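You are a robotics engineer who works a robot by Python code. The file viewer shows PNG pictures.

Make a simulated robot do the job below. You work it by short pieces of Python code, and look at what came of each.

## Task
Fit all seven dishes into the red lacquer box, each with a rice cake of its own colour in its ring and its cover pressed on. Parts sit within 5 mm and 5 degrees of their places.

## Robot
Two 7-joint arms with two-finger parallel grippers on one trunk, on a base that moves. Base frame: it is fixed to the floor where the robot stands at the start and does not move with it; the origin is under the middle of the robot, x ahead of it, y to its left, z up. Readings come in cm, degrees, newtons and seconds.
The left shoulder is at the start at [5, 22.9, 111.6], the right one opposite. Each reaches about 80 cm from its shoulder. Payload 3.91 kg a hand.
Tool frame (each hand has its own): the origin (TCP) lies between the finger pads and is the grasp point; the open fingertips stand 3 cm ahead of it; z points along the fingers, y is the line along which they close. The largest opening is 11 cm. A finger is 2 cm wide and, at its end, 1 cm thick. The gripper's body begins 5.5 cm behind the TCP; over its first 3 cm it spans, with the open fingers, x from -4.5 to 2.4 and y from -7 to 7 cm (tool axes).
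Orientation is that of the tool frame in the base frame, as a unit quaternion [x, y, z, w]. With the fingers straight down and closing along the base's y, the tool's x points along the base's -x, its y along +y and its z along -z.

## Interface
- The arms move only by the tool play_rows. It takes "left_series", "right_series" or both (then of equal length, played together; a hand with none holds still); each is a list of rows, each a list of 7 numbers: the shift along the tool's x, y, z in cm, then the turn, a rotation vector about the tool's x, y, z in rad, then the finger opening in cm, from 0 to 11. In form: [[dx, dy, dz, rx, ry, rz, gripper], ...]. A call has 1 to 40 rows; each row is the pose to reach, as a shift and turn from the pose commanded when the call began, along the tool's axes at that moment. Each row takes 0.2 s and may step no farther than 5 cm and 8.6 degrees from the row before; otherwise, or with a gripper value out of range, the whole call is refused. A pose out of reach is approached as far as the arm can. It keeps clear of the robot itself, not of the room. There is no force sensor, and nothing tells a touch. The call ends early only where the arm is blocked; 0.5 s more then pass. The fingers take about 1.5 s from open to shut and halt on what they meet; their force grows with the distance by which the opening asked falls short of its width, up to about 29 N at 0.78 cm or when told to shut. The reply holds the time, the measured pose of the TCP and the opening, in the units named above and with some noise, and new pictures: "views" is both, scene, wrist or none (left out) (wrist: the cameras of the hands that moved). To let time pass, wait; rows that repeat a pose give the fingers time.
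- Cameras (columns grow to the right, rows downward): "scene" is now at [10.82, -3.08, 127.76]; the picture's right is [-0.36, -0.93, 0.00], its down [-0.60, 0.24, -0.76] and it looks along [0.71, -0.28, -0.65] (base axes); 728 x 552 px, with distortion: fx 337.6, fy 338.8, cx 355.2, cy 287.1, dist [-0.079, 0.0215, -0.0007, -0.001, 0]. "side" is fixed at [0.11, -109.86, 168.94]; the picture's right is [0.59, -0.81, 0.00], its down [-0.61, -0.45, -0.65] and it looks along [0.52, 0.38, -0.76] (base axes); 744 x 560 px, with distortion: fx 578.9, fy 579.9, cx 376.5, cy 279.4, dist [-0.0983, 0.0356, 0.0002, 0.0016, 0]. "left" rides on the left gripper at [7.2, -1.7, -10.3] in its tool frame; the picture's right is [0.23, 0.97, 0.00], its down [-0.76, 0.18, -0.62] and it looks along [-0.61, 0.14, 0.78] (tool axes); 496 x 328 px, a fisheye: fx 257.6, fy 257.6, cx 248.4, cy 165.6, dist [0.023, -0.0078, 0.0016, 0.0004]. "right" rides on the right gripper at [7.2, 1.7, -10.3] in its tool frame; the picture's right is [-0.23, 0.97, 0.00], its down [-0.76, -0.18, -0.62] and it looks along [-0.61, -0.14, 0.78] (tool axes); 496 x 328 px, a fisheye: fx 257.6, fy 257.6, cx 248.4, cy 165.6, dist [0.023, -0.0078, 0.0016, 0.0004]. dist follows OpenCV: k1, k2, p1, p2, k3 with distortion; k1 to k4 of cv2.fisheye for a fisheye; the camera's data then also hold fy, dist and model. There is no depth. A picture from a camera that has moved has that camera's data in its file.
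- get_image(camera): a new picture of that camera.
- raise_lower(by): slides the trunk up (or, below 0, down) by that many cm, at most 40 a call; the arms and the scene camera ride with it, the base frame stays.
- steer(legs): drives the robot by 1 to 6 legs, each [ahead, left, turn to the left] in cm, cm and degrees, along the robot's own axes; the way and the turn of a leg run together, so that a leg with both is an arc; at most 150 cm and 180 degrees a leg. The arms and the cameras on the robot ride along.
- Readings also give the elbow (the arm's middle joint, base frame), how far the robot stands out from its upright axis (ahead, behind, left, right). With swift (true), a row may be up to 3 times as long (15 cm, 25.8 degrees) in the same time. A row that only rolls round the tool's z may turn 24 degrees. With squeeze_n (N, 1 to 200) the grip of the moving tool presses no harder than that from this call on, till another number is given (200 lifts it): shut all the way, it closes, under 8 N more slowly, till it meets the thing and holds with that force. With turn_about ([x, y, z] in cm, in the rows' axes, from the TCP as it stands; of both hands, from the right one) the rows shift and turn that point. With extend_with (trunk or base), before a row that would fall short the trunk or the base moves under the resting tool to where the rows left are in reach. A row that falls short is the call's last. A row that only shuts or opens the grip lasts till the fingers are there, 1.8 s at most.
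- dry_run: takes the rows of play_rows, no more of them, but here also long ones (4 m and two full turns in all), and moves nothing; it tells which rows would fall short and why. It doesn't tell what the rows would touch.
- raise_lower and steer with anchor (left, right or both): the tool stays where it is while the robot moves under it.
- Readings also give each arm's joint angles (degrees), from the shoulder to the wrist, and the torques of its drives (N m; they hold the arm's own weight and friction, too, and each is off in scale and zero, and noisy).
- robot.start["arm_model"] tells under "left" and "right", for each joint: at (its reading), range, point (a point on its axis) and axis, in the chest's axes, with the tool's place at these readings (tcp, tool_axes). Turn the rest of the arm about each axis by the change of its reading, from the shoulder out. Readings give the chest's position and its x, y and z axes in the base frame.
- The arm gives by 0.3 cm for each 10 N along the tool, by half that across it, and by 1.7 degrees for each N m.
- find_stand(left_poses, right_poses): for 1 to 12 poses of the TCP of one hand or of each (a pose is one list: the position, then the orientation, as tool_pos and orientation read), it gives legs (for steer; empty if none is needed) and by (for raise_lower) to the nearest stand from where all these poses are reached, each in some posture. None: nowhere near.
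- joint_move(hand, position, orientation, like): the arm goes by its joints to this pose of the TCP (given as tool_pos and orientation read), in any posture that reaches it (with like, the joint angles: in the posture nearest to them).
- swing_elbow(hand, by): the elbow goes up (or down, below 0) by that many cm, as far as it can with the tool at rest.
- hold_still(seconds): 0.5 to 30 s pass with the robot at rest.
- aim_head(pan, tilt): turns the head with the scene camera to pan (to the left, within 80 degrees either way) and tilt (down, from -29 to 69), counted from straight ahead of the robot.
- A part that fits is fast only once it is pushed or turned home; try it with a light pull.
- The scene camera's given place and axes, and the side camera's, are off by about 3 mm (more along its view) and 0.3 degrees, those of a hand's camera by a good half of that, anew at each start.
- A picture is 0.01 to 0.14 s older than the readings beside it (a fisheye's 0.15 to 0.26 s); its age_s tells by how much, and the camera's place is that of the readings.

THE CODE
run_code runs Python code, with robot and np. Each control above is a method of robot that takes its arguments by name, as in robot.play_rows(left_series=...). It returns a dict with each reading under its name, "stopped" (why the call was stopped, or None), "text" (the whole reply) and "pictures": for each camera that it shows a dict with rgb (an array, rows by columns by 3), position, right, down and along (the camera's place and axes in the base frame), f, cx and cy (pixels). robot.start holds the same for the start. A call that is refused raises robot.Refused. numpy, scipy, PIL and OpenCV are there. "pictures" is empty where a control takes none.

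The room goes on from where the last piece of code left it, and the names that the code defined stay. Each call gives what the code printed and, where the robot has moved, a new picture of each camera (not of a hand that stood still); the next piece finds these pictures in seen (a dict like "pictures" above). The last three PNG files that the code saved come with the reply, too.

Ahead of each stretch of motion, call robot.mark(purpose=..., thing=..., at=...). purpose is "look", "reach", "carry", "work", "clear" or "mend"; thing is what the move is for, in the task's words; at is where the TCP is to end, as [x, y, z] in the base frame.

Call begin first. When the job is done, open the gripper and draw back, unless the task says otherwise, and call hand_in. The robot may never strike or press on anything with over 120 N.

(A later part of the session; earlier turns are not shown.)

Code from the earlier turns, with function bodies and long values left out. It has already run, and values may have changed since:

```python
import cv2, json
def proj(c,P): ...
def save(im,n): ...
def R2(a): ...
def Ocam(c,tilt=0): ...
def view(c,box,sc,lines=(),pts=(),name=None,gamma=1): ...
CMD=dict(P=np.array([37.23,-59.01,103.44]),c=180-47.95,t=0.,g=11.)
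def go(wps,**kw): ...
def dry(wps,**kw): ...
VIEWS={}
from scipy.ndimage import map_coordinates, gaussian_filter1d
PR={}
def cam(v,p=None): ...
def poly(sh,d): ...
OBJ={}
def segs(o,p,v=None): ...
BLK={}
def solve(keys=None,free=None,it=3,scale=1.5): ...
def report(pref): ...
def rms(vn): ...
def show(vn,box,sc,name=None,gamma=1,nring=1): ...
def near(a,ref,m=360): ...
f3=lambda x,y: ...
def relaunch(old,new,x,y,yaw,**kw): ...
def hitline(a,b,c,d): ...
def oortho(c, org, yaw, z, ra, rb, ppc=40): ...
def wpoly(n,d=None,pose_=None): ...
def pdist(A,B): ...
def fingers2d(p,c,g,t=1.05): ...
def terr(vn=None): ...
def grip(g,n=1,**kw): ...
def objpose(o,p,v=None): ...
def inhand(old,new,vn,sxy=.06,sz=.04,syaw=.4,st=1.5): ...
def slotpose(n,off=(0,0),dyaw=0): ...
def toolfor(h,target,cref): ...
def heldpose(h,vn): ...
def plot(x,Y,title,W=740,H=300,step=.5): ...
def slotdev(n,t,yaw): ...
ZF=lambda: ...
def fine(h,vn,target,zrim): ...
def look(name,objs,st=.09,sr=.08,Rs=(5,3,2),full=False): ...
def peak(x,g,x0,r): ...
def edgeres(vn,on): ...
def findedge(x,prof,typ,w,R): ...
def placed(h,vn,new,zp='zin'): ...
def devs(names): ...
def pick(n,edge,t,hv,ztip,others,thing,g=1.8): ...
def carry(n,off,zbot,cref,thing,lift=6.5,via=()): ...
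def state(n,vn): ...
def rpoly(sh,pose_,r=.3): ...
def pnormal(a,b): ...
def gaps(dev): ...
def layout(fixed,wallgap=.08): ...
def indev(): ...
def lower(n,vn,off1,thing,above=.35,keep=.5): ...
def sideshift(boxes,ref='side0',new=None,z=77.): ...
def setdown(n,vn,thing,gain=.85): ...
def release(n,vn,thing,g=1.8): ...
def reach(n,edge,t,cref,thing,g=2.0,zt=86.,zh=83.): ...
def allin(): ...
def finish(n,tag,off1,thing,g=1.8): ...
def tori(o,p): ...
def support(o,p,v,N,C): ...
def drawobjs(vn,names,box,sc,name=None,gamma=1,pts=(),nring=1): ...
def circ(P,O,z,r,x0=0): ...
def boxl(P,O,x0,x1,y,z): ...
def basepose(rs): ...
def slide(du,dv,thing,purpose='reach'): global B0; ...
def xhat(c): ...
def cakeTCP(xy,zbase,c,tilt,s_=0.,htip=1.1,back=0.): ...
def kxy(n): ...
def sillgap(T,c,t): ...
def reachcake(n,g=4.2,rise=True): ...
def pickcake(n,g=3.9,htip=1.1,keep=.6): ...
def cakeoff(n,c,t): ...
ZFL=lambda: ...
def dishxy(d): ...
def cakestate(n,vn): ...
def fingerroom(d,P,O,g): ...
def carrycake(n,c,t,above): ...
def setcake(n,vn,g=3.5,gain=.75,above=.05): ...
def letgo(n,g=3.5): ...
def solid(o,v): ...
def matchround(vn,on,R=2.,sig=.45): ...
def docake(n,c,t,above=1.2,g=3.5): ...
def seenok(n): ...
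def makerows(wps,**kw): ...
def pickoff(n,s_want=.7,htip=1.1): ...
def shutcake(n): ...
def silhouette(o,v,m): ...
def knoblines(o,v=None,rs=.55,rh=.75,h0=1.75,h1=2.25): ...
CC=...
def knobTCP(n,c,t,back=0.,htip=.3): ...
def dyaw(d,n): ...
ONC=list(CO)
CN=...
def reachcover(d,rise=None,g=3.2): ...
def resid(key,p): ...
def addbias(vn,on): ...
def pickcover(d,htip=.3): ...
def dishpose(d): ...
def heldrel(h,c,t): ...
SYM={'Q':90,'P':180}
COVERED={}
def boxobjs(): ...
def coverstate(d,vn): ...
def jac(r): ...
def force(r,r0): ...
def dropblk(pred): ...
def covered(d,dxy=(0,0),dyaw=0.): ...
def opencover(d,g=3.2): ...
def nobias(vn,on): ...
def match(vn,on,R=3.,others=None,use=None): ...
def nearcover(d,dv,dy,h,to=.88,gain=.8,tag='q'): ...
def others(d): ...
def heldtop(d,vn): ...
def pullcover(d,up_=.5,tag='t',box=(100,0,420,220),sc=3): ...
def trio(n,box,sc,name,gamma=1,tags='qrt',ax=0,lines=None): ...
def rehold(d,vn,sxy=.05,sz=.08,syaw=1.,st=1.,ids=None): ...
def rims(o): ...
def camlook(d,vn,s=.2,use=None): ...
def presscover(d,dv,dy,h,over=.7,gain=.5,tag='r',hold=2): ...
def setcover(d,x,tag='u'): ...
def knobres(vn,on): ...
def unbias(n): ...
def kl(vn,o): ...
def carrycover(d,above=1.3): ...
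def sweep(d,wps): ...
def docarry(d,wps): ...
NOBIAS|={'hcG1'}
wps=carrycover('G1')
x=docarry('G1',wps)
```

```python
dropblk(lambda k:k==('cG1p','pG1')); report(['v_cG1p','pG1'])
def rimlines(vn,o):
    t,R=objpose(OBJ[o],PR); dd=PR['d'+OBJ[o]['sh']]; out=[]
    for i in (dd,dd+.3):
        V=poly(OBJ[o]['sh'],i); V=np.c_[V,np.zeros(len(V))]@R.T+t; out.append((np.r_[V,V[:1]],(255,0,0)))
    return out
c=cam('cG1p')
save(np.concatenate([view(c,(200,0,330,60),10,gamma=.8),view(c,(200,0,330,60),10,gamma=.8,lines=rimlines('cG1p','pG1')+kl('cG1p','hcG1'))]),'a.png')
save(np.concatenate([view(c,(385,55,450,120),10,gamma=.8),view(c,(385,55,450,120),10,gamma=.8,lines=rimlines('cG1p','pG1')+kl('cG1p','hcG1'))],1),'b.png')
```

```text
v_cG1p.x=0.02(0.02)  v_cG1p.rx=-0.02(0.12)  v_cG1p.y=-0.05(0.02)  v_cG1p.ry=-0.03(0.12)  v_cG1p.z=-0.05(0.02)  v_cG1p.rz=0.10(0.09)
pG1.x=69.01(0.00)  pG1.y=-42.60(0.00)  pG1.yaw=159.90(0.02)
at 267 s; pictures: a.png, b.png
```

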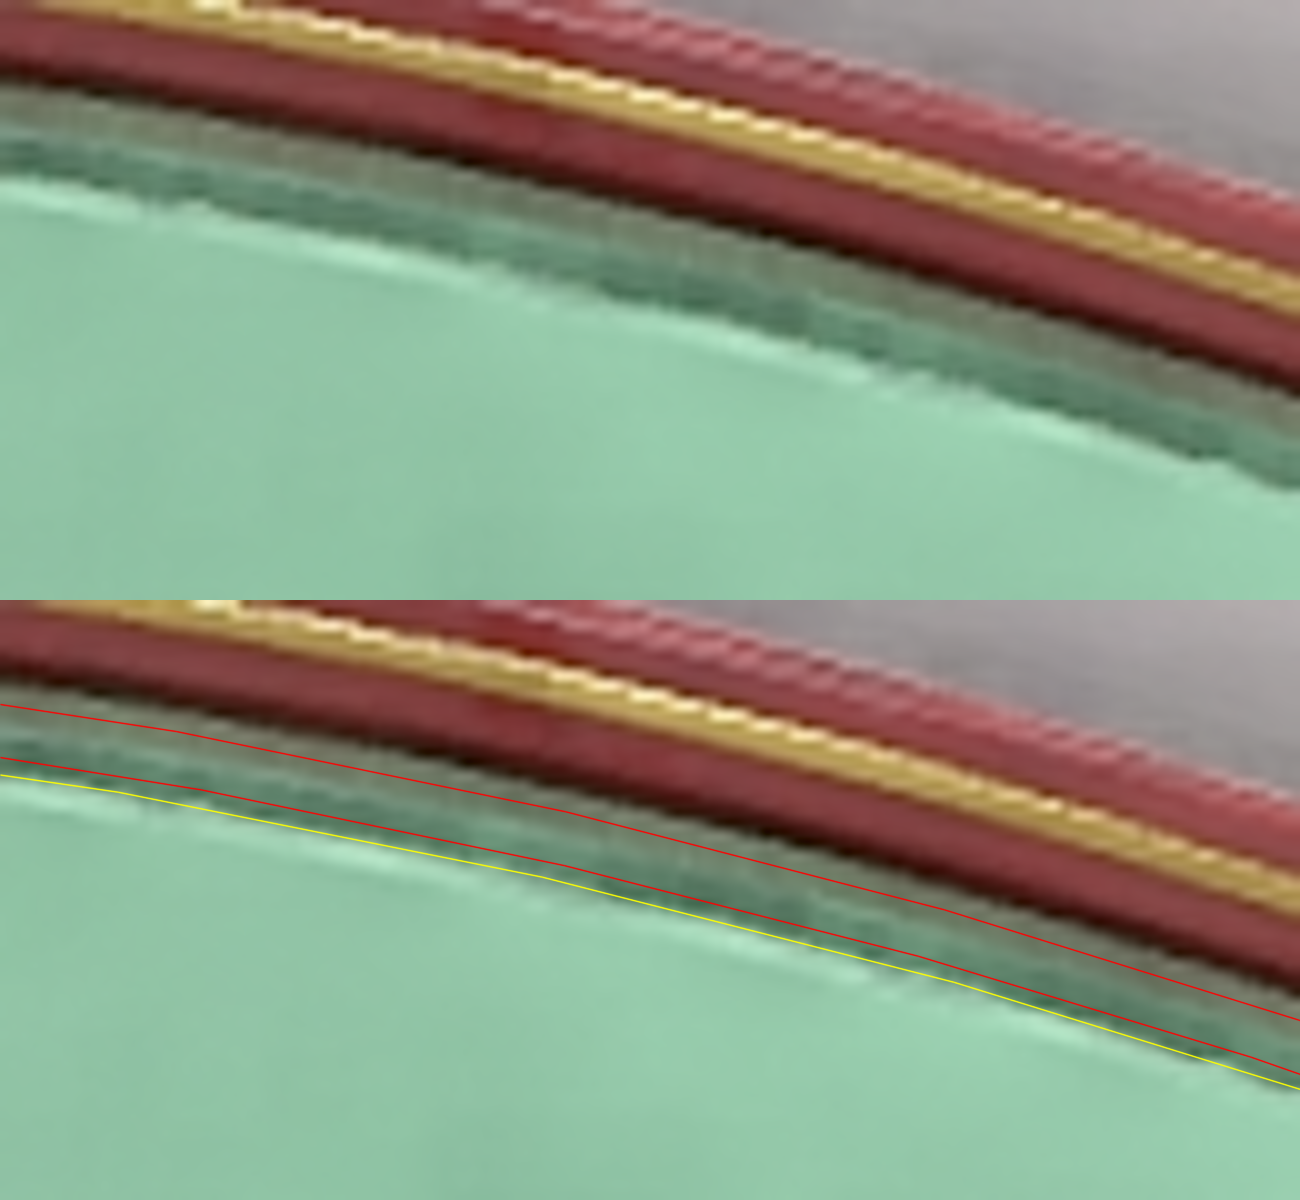

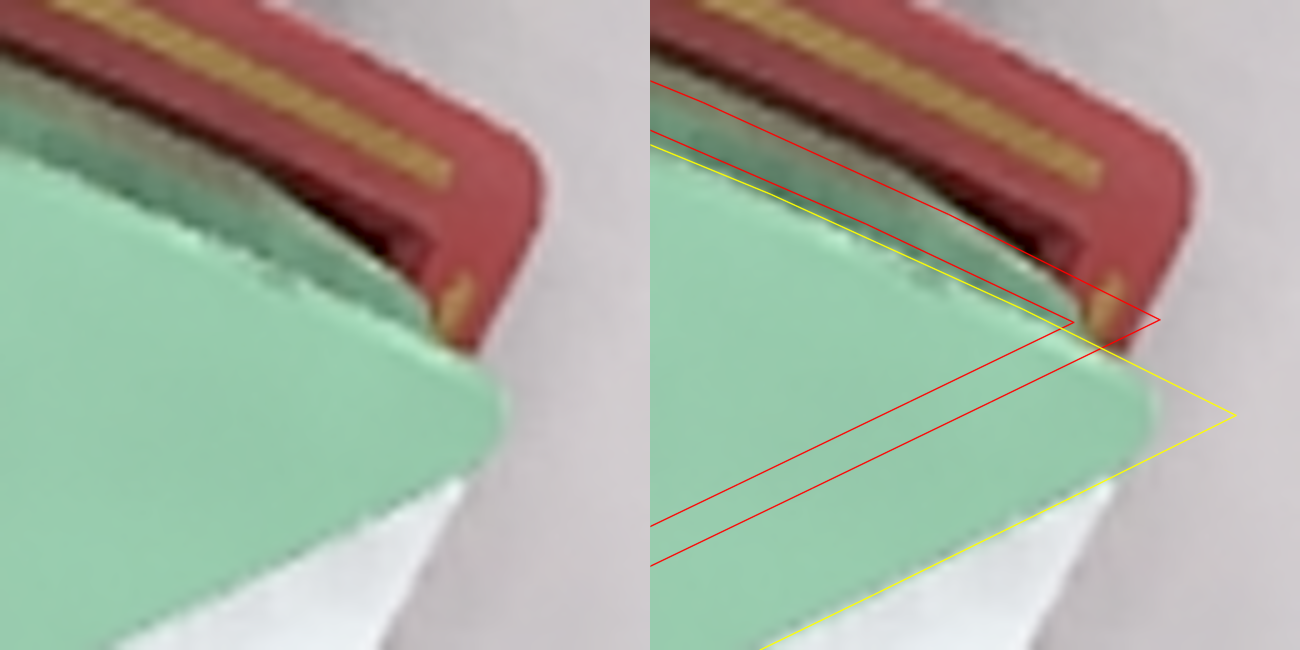

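```python
def nearcover(d,x,to=.88,gain=.6,tag='q',**kw):
    n,_,t=CC[d]; T=CMD['P']+np.r_[-gain*np.array(x[:2]),-(x[2]-to)]
    robot.mark(purpose='carry',thing=CN[d],at=[T[0],T[1],T[2]-to+.3])
    go([(T,CMD['c']-.7*x[3],t,0)],vmax=.5,ease=1.5,soft=2); return camlook(d,n+tag,.12,**kw)
x=nearcover('G1',x)
show('cG1q',(30,0,496,250),2.9,'a.png');
```

```text
t 268.5 P [ 68.61 -42.41  82.41] err [-0.151  0.158 -0.092] rot [ 0.472  0.032 -0.036] gap 1.66 q [82.7, 108.7, -108.2, 64.9, -77.0, 68.4, -19.1] elb 112.52 cz 111.77
cG1q {'pG2': (19, 0.09), 'pY2': (2, 0.02), 'box': (31, 0.09)}
 cover-dish xy, top above rim, yaw [-0.028  0.096  0.851  0.028]
at 269 s; pictures: scene, left, side, a.png
```

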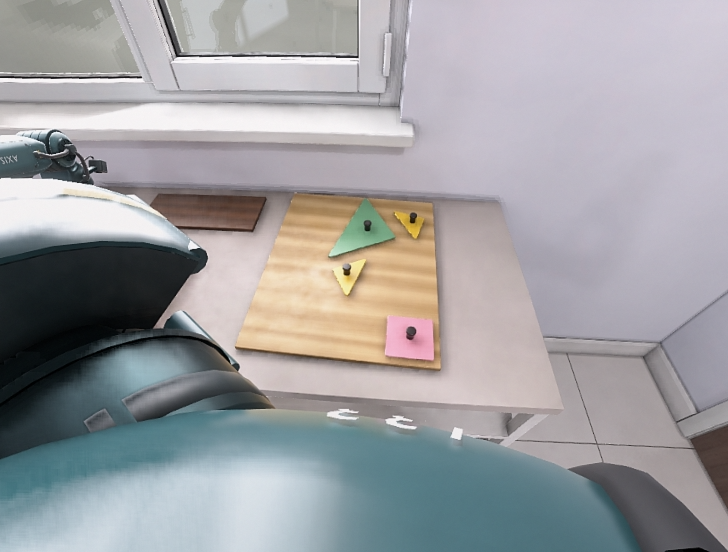

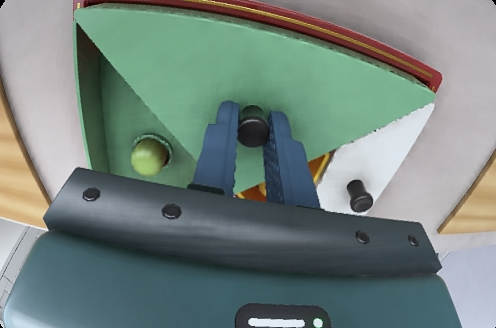

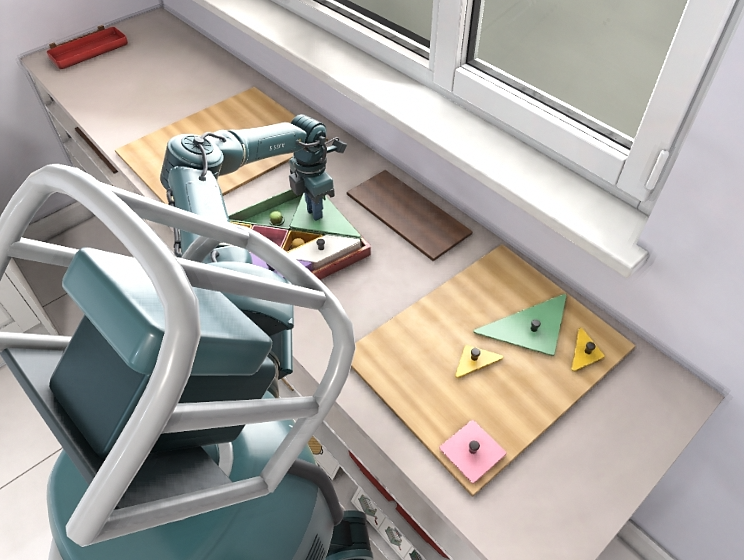

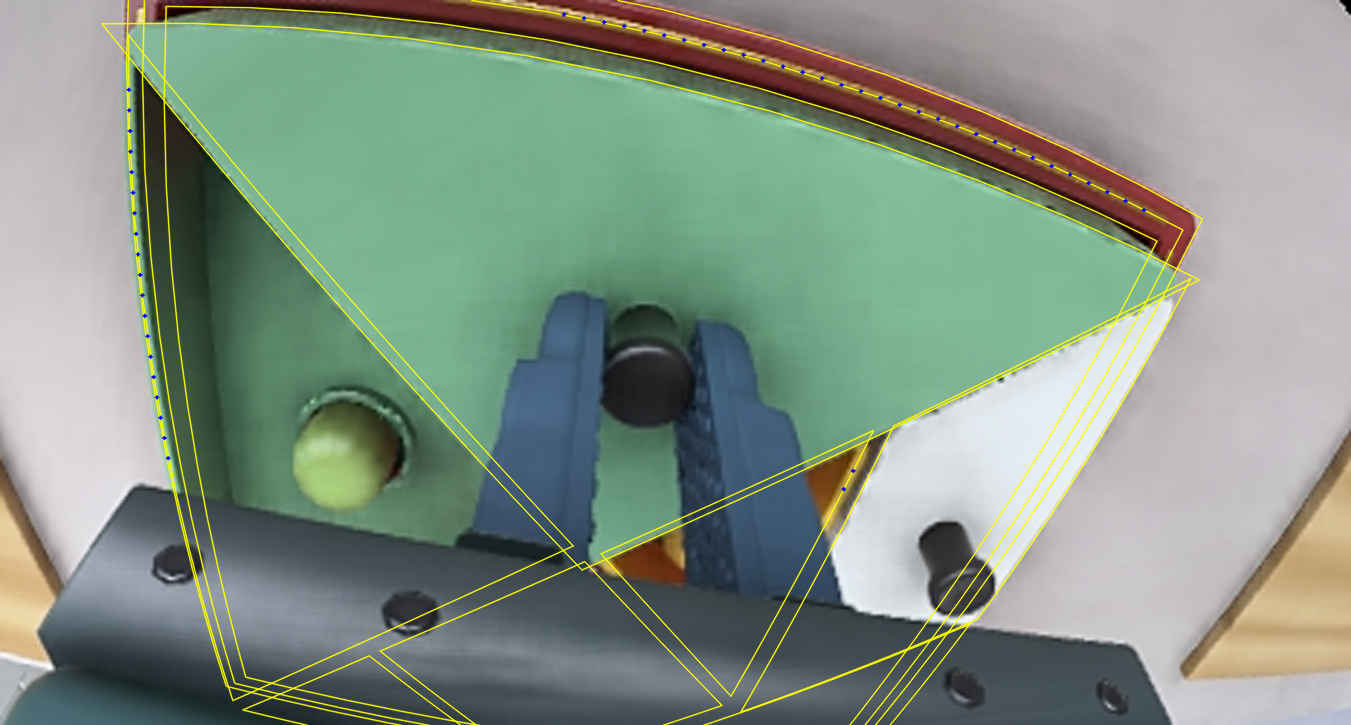

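```python
xr=presscover('G1',x[:2],x[3],x[2],over=1.85,gain=.6,hold=3); print('knob',knobres('cG1r','hcG1'))
trio('cG1',(200,0,450,130),5,'a.png',.8,tags='qr')
```

```text
t 270.8 P [ 68.61 -42.51  81.92] err [-0.168  0.115  1.819] rot [ 0.217 -0.737  0.34 ] gap 1.66 q [84.1, 107.5, -111.3, 63.2, -75.5, 66.7, -20.0] elb 111.88 cz 111.62
force (array([  7.577,  -0.863, -42.259]), -34.85190335715292)
cG1r {'pG2': (42, 0.21), 'pY2': (1, 0.02), 'box': (32, 0.19)}
 cover-dish xy, top above rim, yaw [-0.047  0.001  0.227  0.122]
knob [array([-0.05, -0.01]), array([0.01, 0.01])]
at 271 s; pictures: scene, right, left, side, a.png
```

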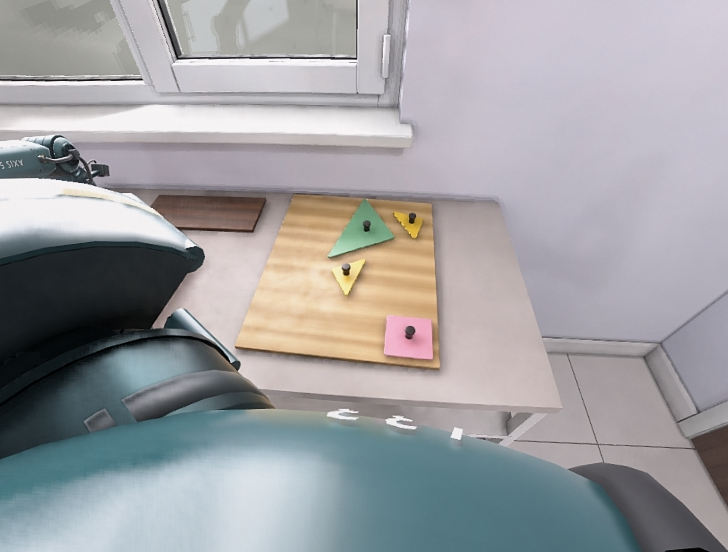

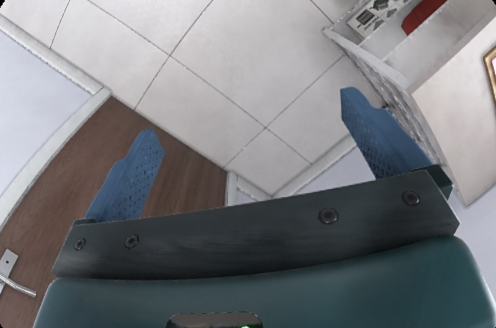

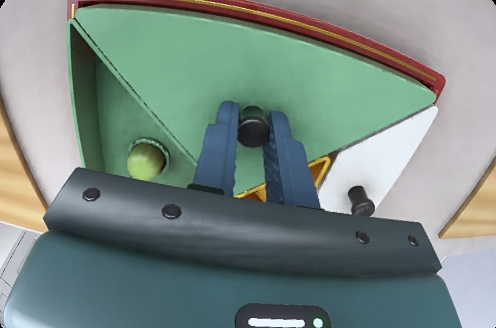

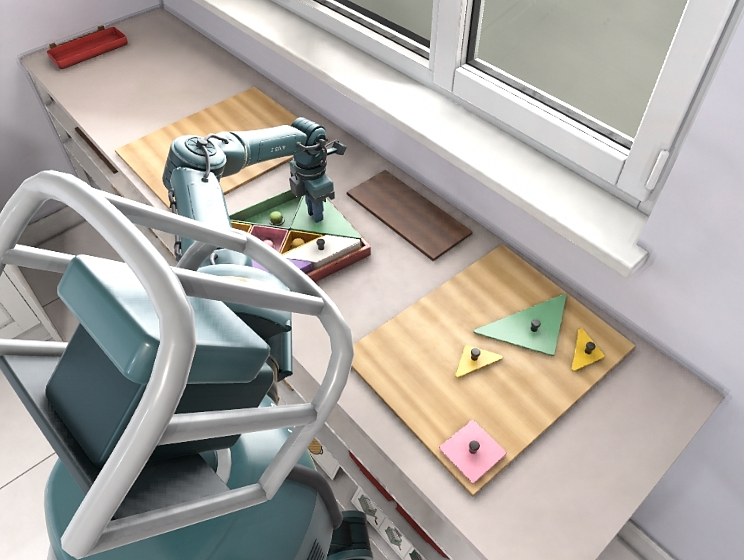

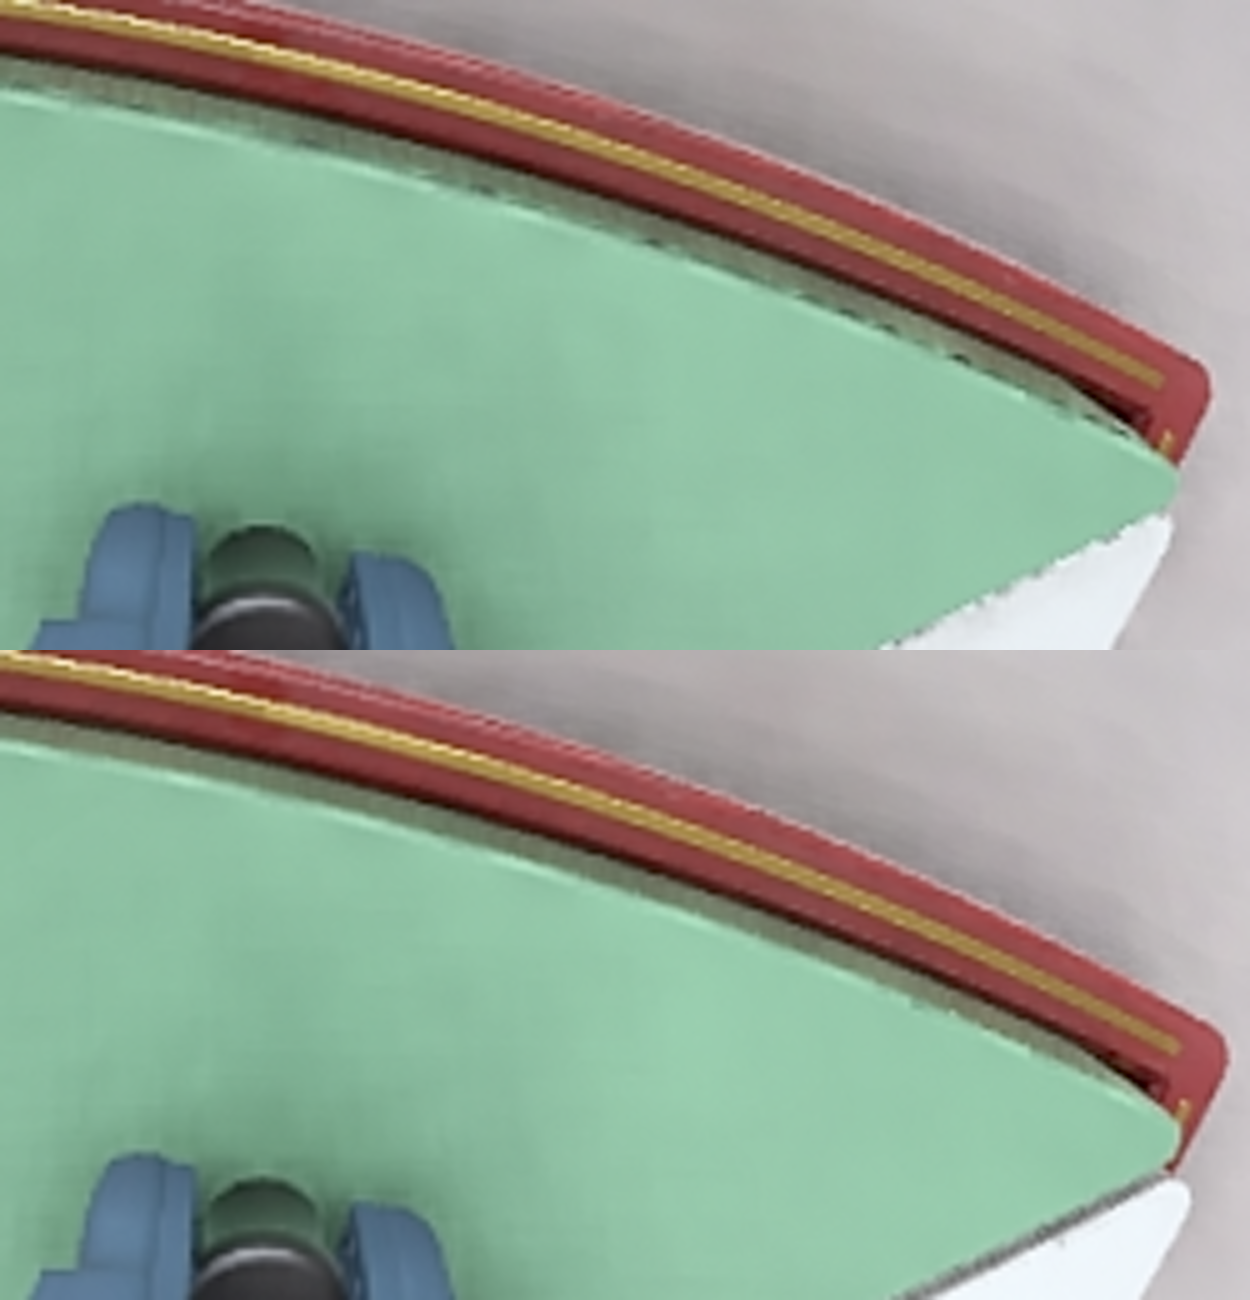

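```python
xt=pullcover('G1',up_=.8)
trio('cG1',(300,10,450,120),4.4,'a.png',.8,tags='pqt',ax=1)
trio('cG1',(60,0,260,50),7,'b.png',.8,tags='pqrt')
```

```text
t 272.7 P [ 68.81 -42.43  82.7 ] err [ 0.032  0.195 -0.051] rot [0.471 0.032 0.114] gap 1.66 q [82.5, 108.7, -107.4, 65.0, -77.3, 69.1, -19.0] elb 112.34 cz 111.67
force (array([0.337, 0.219, 2.028]), 2.3100045405498264)
cG1t {'pG2': (19, 0.04), 'pY2': (2, 0.01), 'box': (29, 0.02)}
 cover-dish xy, top above rim, yaw [-0.065  0.109  1.104  0.095]
at 273 s; pictures: scene, right, left, side, a.png, b.png
```

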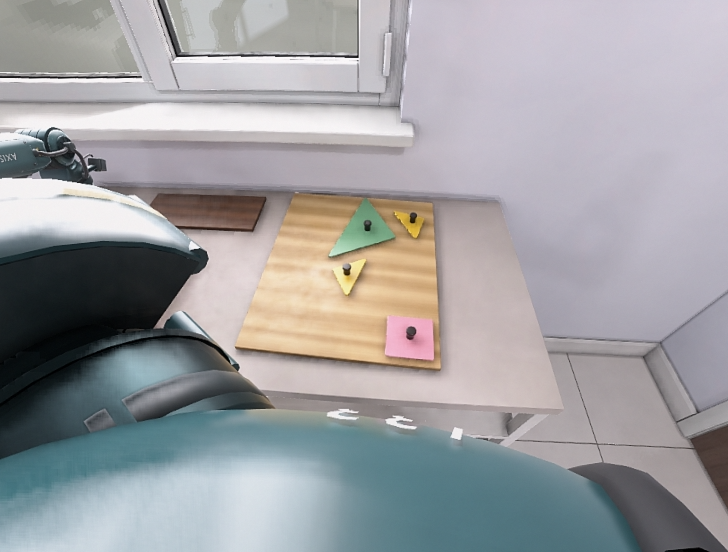

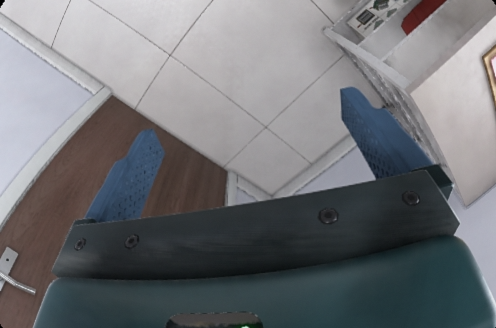

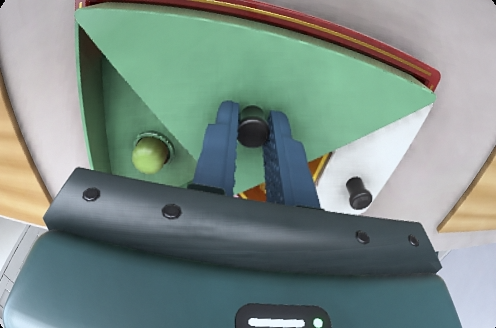

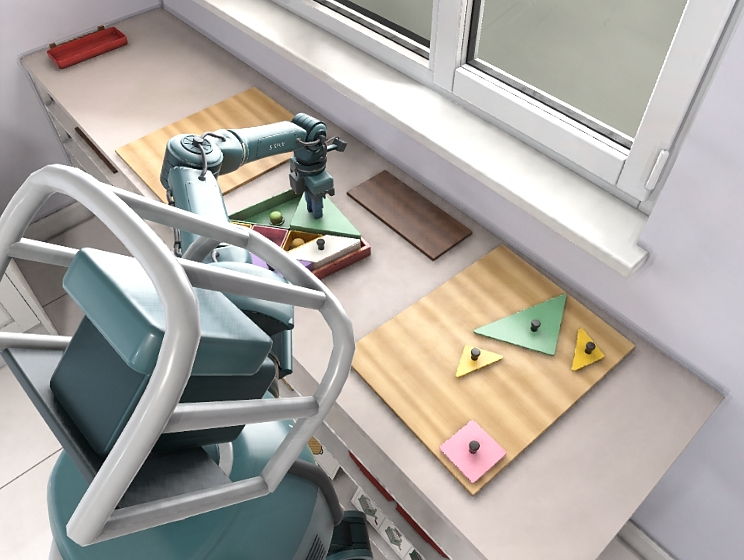

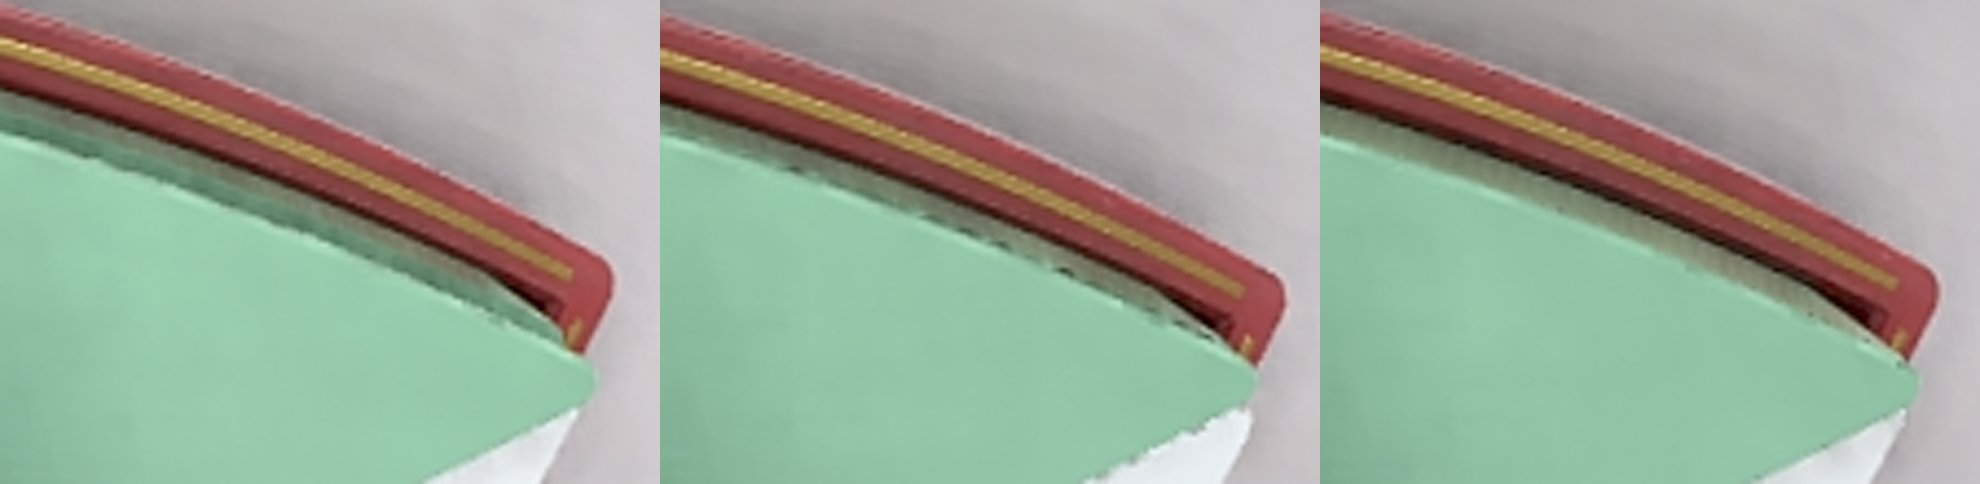

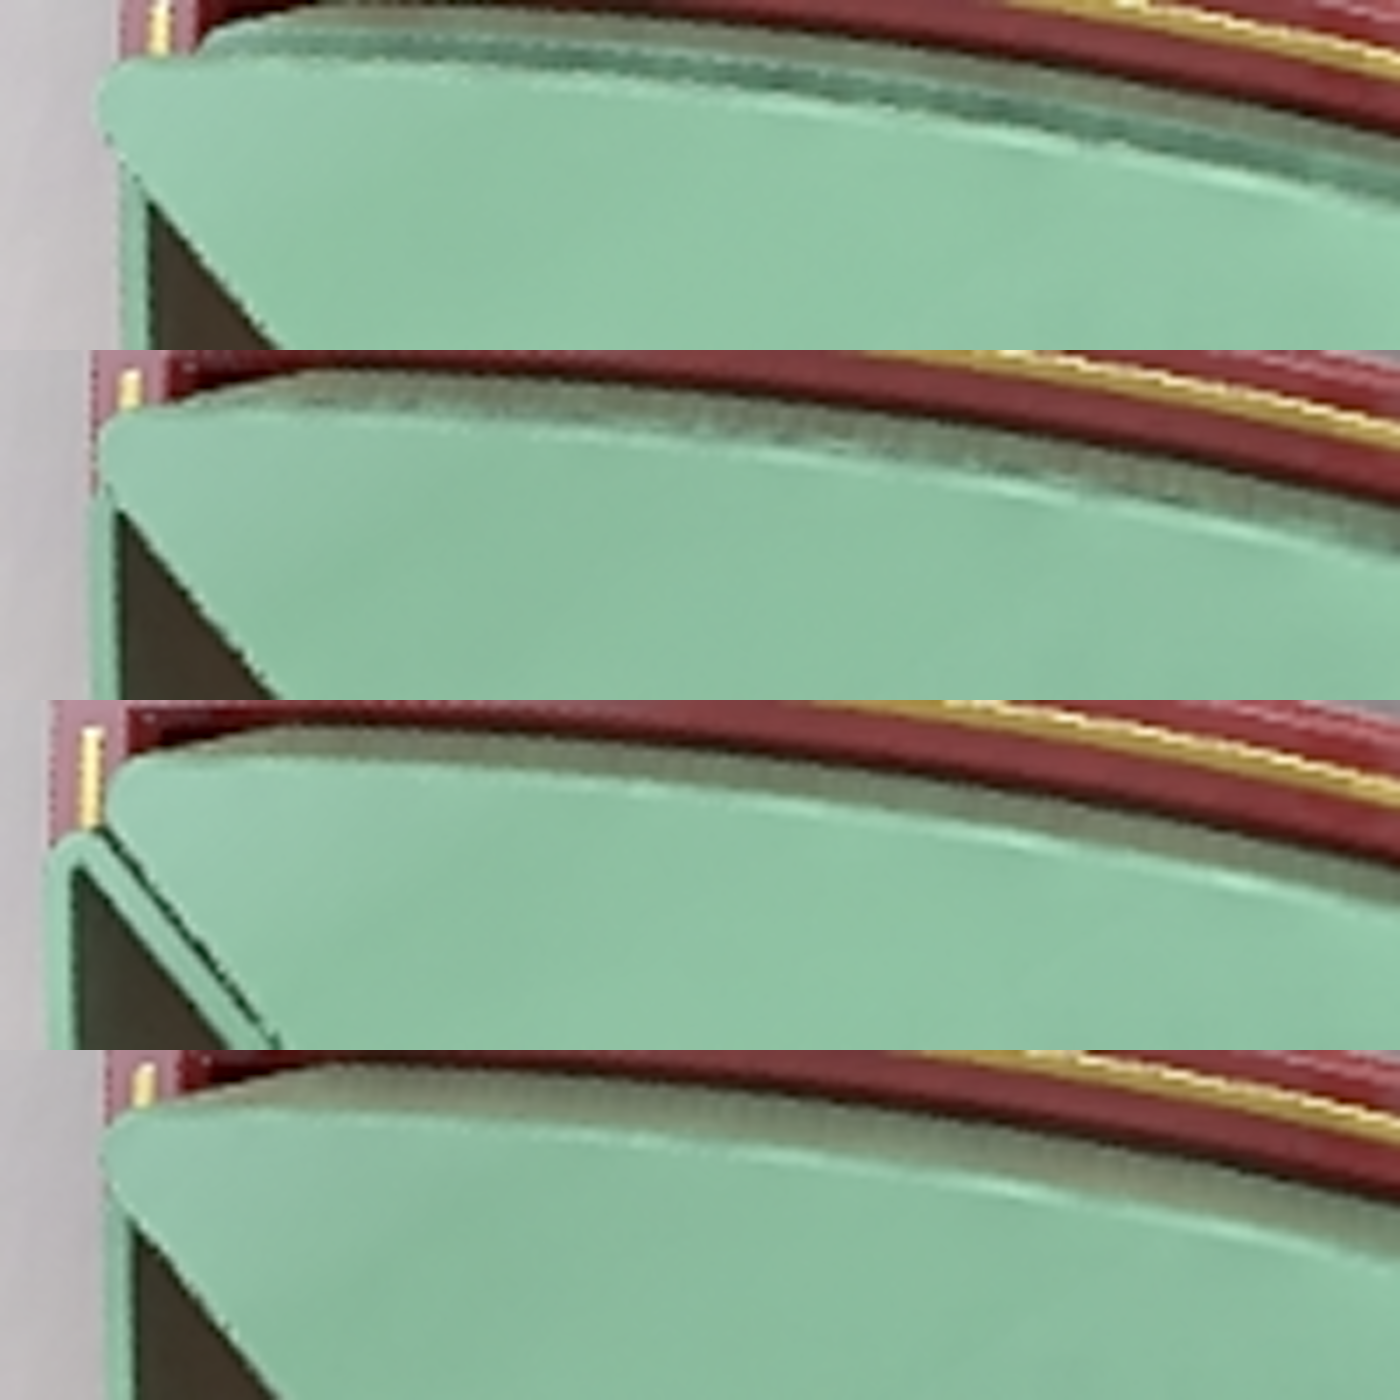

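```python
PR['hcG1.z']+=.06; xt=heldtop('G1','cG1t')
x=setcover('G1',xt)
assert x[2]<.42 and np.linalg.norm(x[:2])<.25
covered('G1',x[:2],x[3]); opencover('G1')
reachcover('G2',rise=86.5)
show('cG2h',(60,0,440,250),3.4,'a.png');
```

```text
t 274.0 P [ 68.82 -42.54  81.9 ] err [0.016 0.129 0.113] rot [ 0.318 -0.173  0.227] gap 1.66 q [82.6, 108.0, -109.5, 64.2, -75.9, 67.3, -19.5] elb 112.03 cz 111.68
force (array([ 0.373, -0.539, -2.873]), -2.5141694084314237)
cG1u {'pG2': (42, 0.31), 'pY2': (1, 0.02), 'box': (32, 0.22)}
 cover-dish xy, top above rim, yaw [-0.011  0.036  0.286 -0.03 ]
t 274.8 P [ 68.83 -42.56  81.91] err [0.026 0.109 0.023] rot [ 0.318 -0.173  0.227] gap 3.18 q [82.6, 108.0, -109.4, 64.3, -75.9, 67.3, -19.4] elb 112.03 cz 111.67
t 279.1 P [ 72.33 -95.65  81.3 ] err [-0.014  0.185 -0.239] rot [ 0.273 -0.238  0.082] gap 3.17 q [79.6, 46.5, -94.7, 55.4, -89.3, 76.0, -62.2] elb 107.53 cz 111.92
cG2h {'cG2': (72, 0.21), 'cY2': (24, 0.67), 'cY1': (6, 0.73), 'bC': (30, 0.09)}
cG2.x=72.32(0.02)  cG2.y=-95.82(0.01)  cG2.yaw=-119.05(0.08)
v_cG2h.x=0.10(0.02)  v_cG2h.rx=0.02(0.07)  v_cG2h.y=-0.10(0.02)  v_cG2h.ry=-0.02(0.06)  v_cG2h.z=0.01(0.02)  v_cG2h.rz=-0.01(0.06)
shift [-0.029  0.011]
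at 279 s; pictures: scene, left, side, a.png
```

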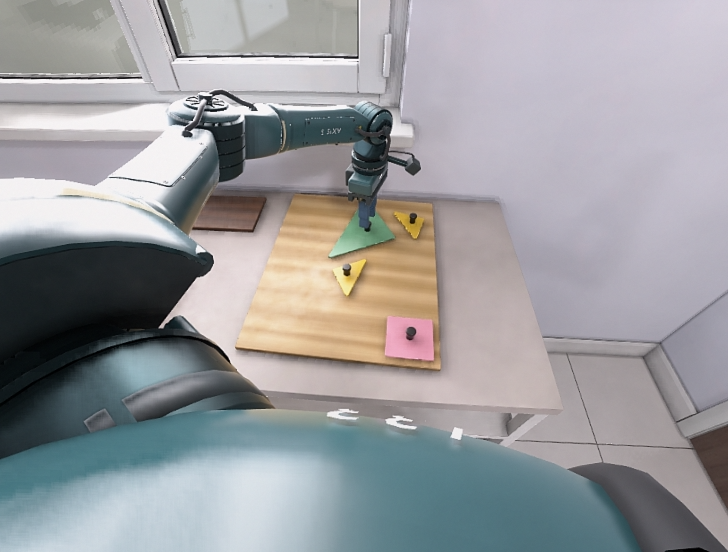

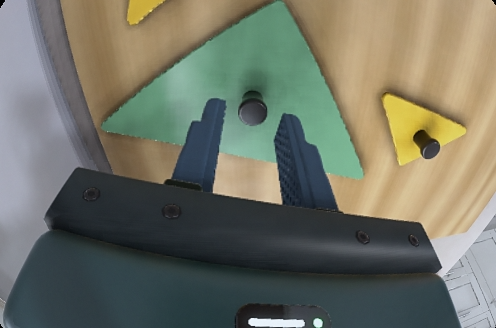

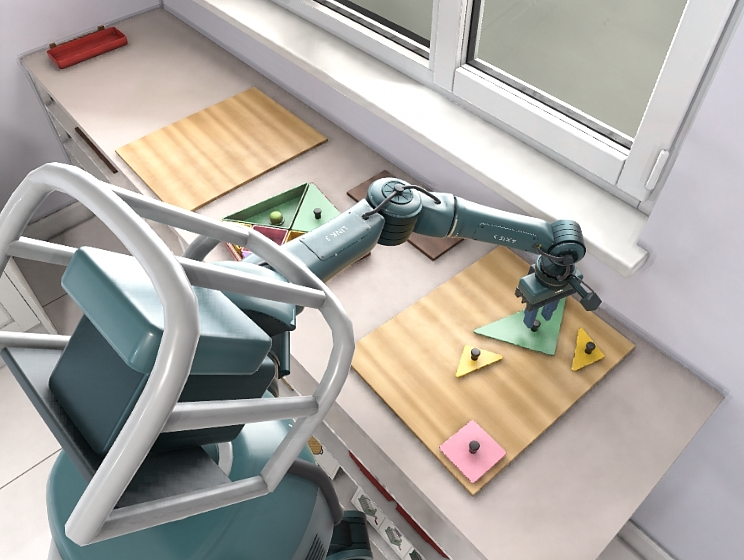

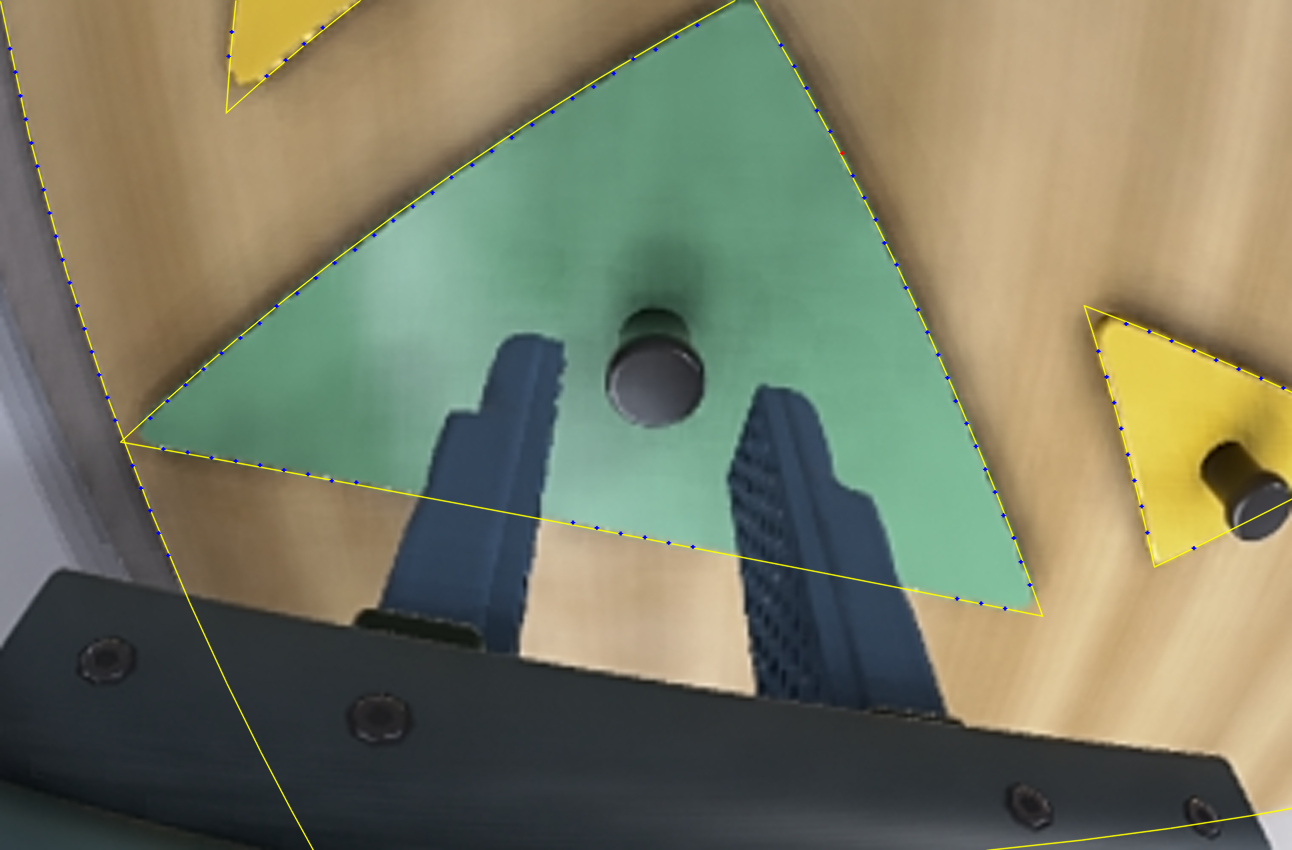

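```python
def takecover(d):
    n=CC[d][0]; pickcover(d); print('biased',knobres(n+'g',n+'c')); a={k:PR['h'+n+'.'+k] for k in ('x','y','yaw')}
    unbias(n); inhand(n+'c','h'+n,n+'g',sxy=.03,sz=.03,syaw=.3,st=.4)
    for k in a: PR['h'+n+'.'+k]=(PR['h'+n+'.'+k]+near(a[k],PR['h'+n+'.'+k],360))/2
    NOBIAS.add('h'+n); report(['h'+n]); print('mean',knobres(n+'g','h'+n))
    view(cam(n+'g'),(60,0,460,220),3.4,lines=kl(n+'g','h'+n),name='a.png')
    wps=carrycover(d); print(wps); print(sweep(d,wps)); print(dry(wps)); return wps
wps=takecover('G2')
```

```text
t 280.3 P [ 72.14 -95.6   78.79] err [-0.131  0.265 -0.207] rot [ 0.273 -0.238  0.082] gap 3.17 q [77.0, 45.4, -94.8, 53.8, -89.4, 73.4, -62.7] elb 106.56 cz 111.92
t 281.5 P [ 72.14 -95.58  78.78] err [-0.131  0.285 -0.217] rot [ 0.273 -0.238  0.082] gap 1.67 q [77.0, 45.5, -94.8, 53.8, -89.5, 73.4, -62.6] elb 106.56 cz 111.92
cG2g {'cG2c': (80, 0.28), 'cY2': (26, 0.59), 'cY1': (9, 0.16), 'bC': (29, 0.13)}
cG2g cG2c {0: (31, 0.16), 1: (21, 0.1), 2: (28, -0.02)}
cG2.x=72.32(0.02)  cG2.y=-95.82(0.01)  cG2.yaw=-119.05(0.08)
cG2c.x=72.15(0.03)  cG2c.y=-95.80(0.03)  cG2c.yaw=-119.25(0.14)
hcG2.x=0.07(nan)  hcG2.y=-0.00(nan)  hcG2.yaw=-0.32(nan)  hcG2.z=-3.27(nan)  hcG2.rx=-0.10(nan)  hcG2.ry=-0.35(nan)
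biased [array([0.  , 0.01]), array([-0.01,  0.  ])]
cG2c.x=72.15(0.02)  cG2c.y=-95.77(0.02)  cG2c.yaw=-119.29(0.13)
cG2g cG2c {0: (31, -0.43), 1: (21, -0.17), 2: (28, -0.13)}
plain [array([0.02, 0.01]), array([-0.03,  0.  ])]
hcG2.x=0.05(nan)  hcG2.y=-0.01(nan)  hcG2.yaw=-0.33(nan)  hcG2.z=-3.28(nan)  hcG2.rx=-0.12(nan)  hcG2.ry=-0.36(nan)
mean [array([0.01, 0.01]), array([-0.01,  0.  ])]
[(array([ 72.271, -95.865,  83.497]), 241.0, 0, 0), (array([ 69.689, -74.029,  86.236]), np.float64(244.33124571916215), 0, 0), (array([ 64.893, -33.476,  86.236]), np.float64(250.51784491189184), 0, 0), (array([ 64.893, -33.476,  83.136]), np.float64(250.51784491189184), 0, 0)]
[('pcM', 99, 11.35), ('pcP', np.float64(1.2), 8.63), ('pcG1', np.float64(1.2), 3.99), ('cY2', 99, 4.75), ('cY1', 99, 5.04), ('cQ', 99, 23.02)]
every row is in reach
at 282 s; pictures: scene, left, side, a.png
```

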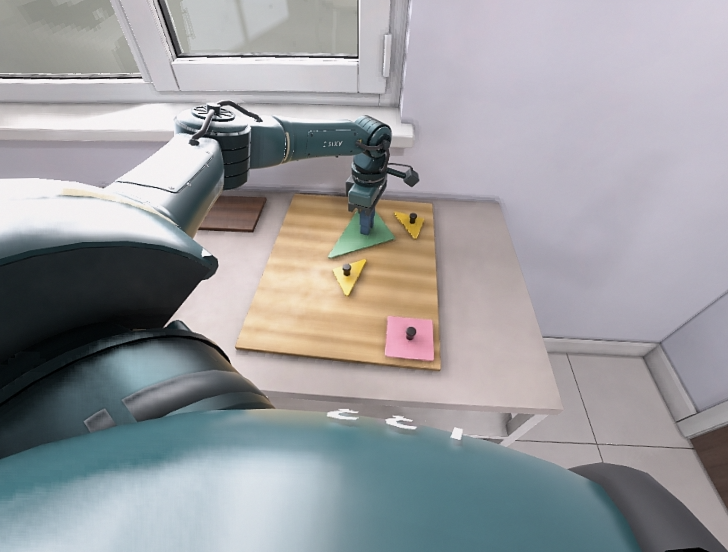

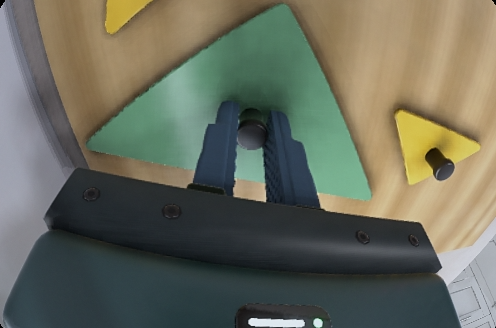

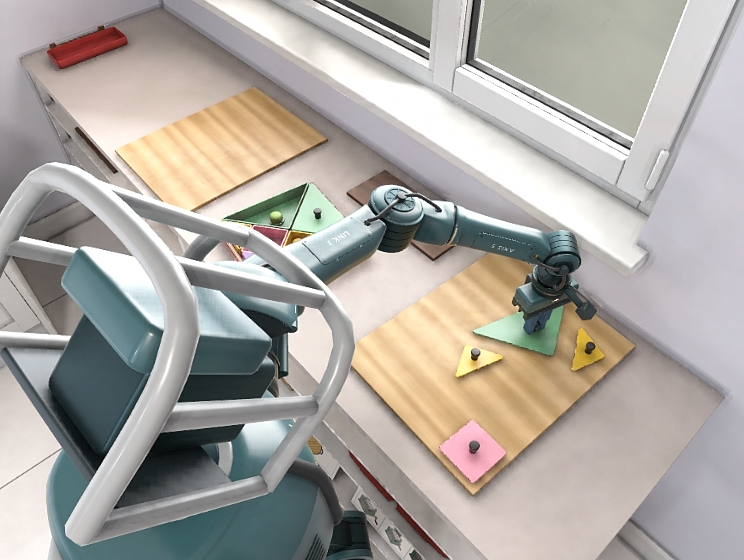

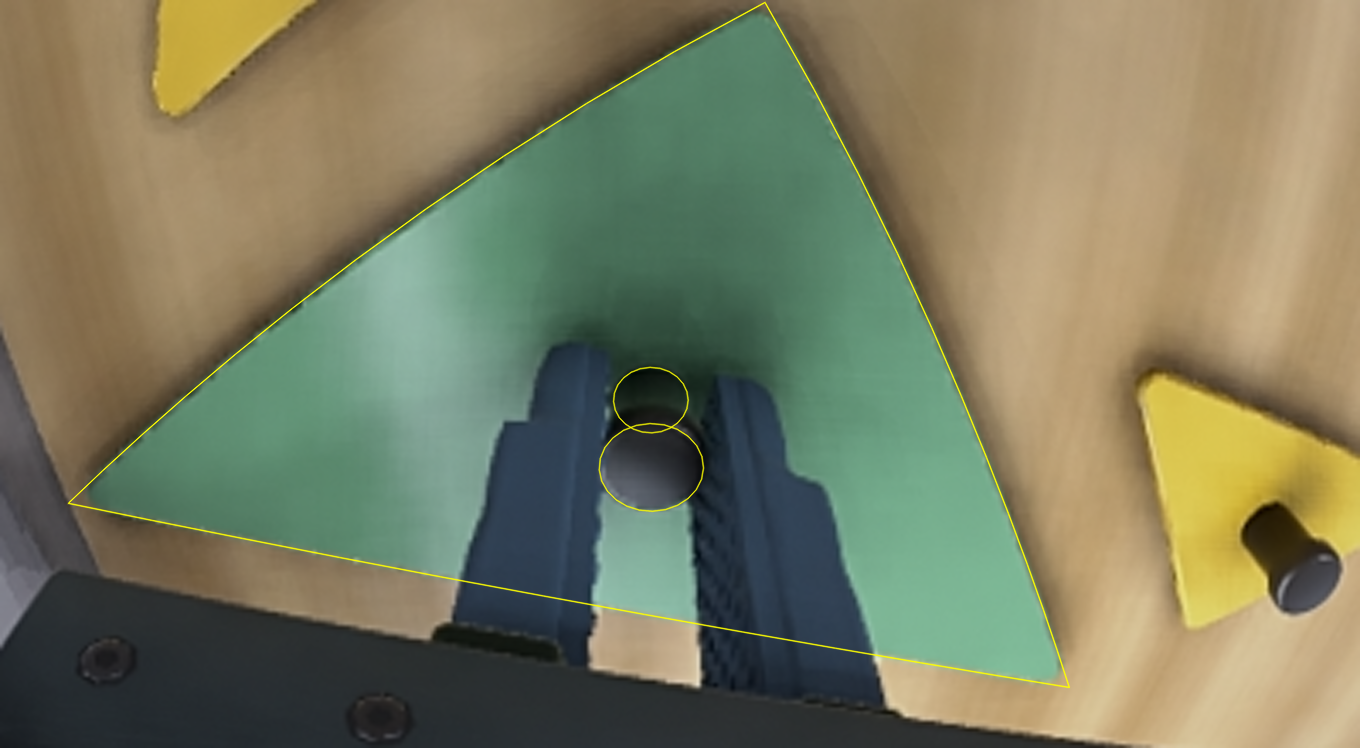

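```python
x=docarry('G2',wps); dropblk(lambda k:k==('cG2p','pG2')); report(['v_cG2p'])
show('cG2p',(30,0,496,250),2.9,'a.png');
```

```text
t 287.3 P [ 64.93 -33.23  83.17] err [0.037 0.246 0.034] rot [ 0.506  0.077 -0.055] gap 1.67 q [89.8, 114.9, -112.0, 55.1, -77.3, 71.9, -123.6] elb 111.29 cz 111.62
cG2p {'pY1': (24, 0.09), 'pQ': (30, 0.05)}
 cover-dish xy, top above rim, yaw [-0.015  0.193  1.316 -0.08 ]
cG2p hcG2 {0: (32, -0.13), 1: (21, -0.61), 2: (28, -0.01)}
knob [array([0.02, 0.  ]), array([-0.01,  0.  ])]
cG2p pG2 {0: (25, -0.46)}
v_cG2p.x=-0.05(0.02)  v_cG2p.rx=0.00(0.11)  v_cG2p.y=-0.08(0.02)  v_cG2p.ry=-0.02(0.11)  v_cG2p.z=-0.02(0.04)  v_cG2p.rz=-0.03(0.07)
at 287 s; pictures: scene, left, side, a.png
```

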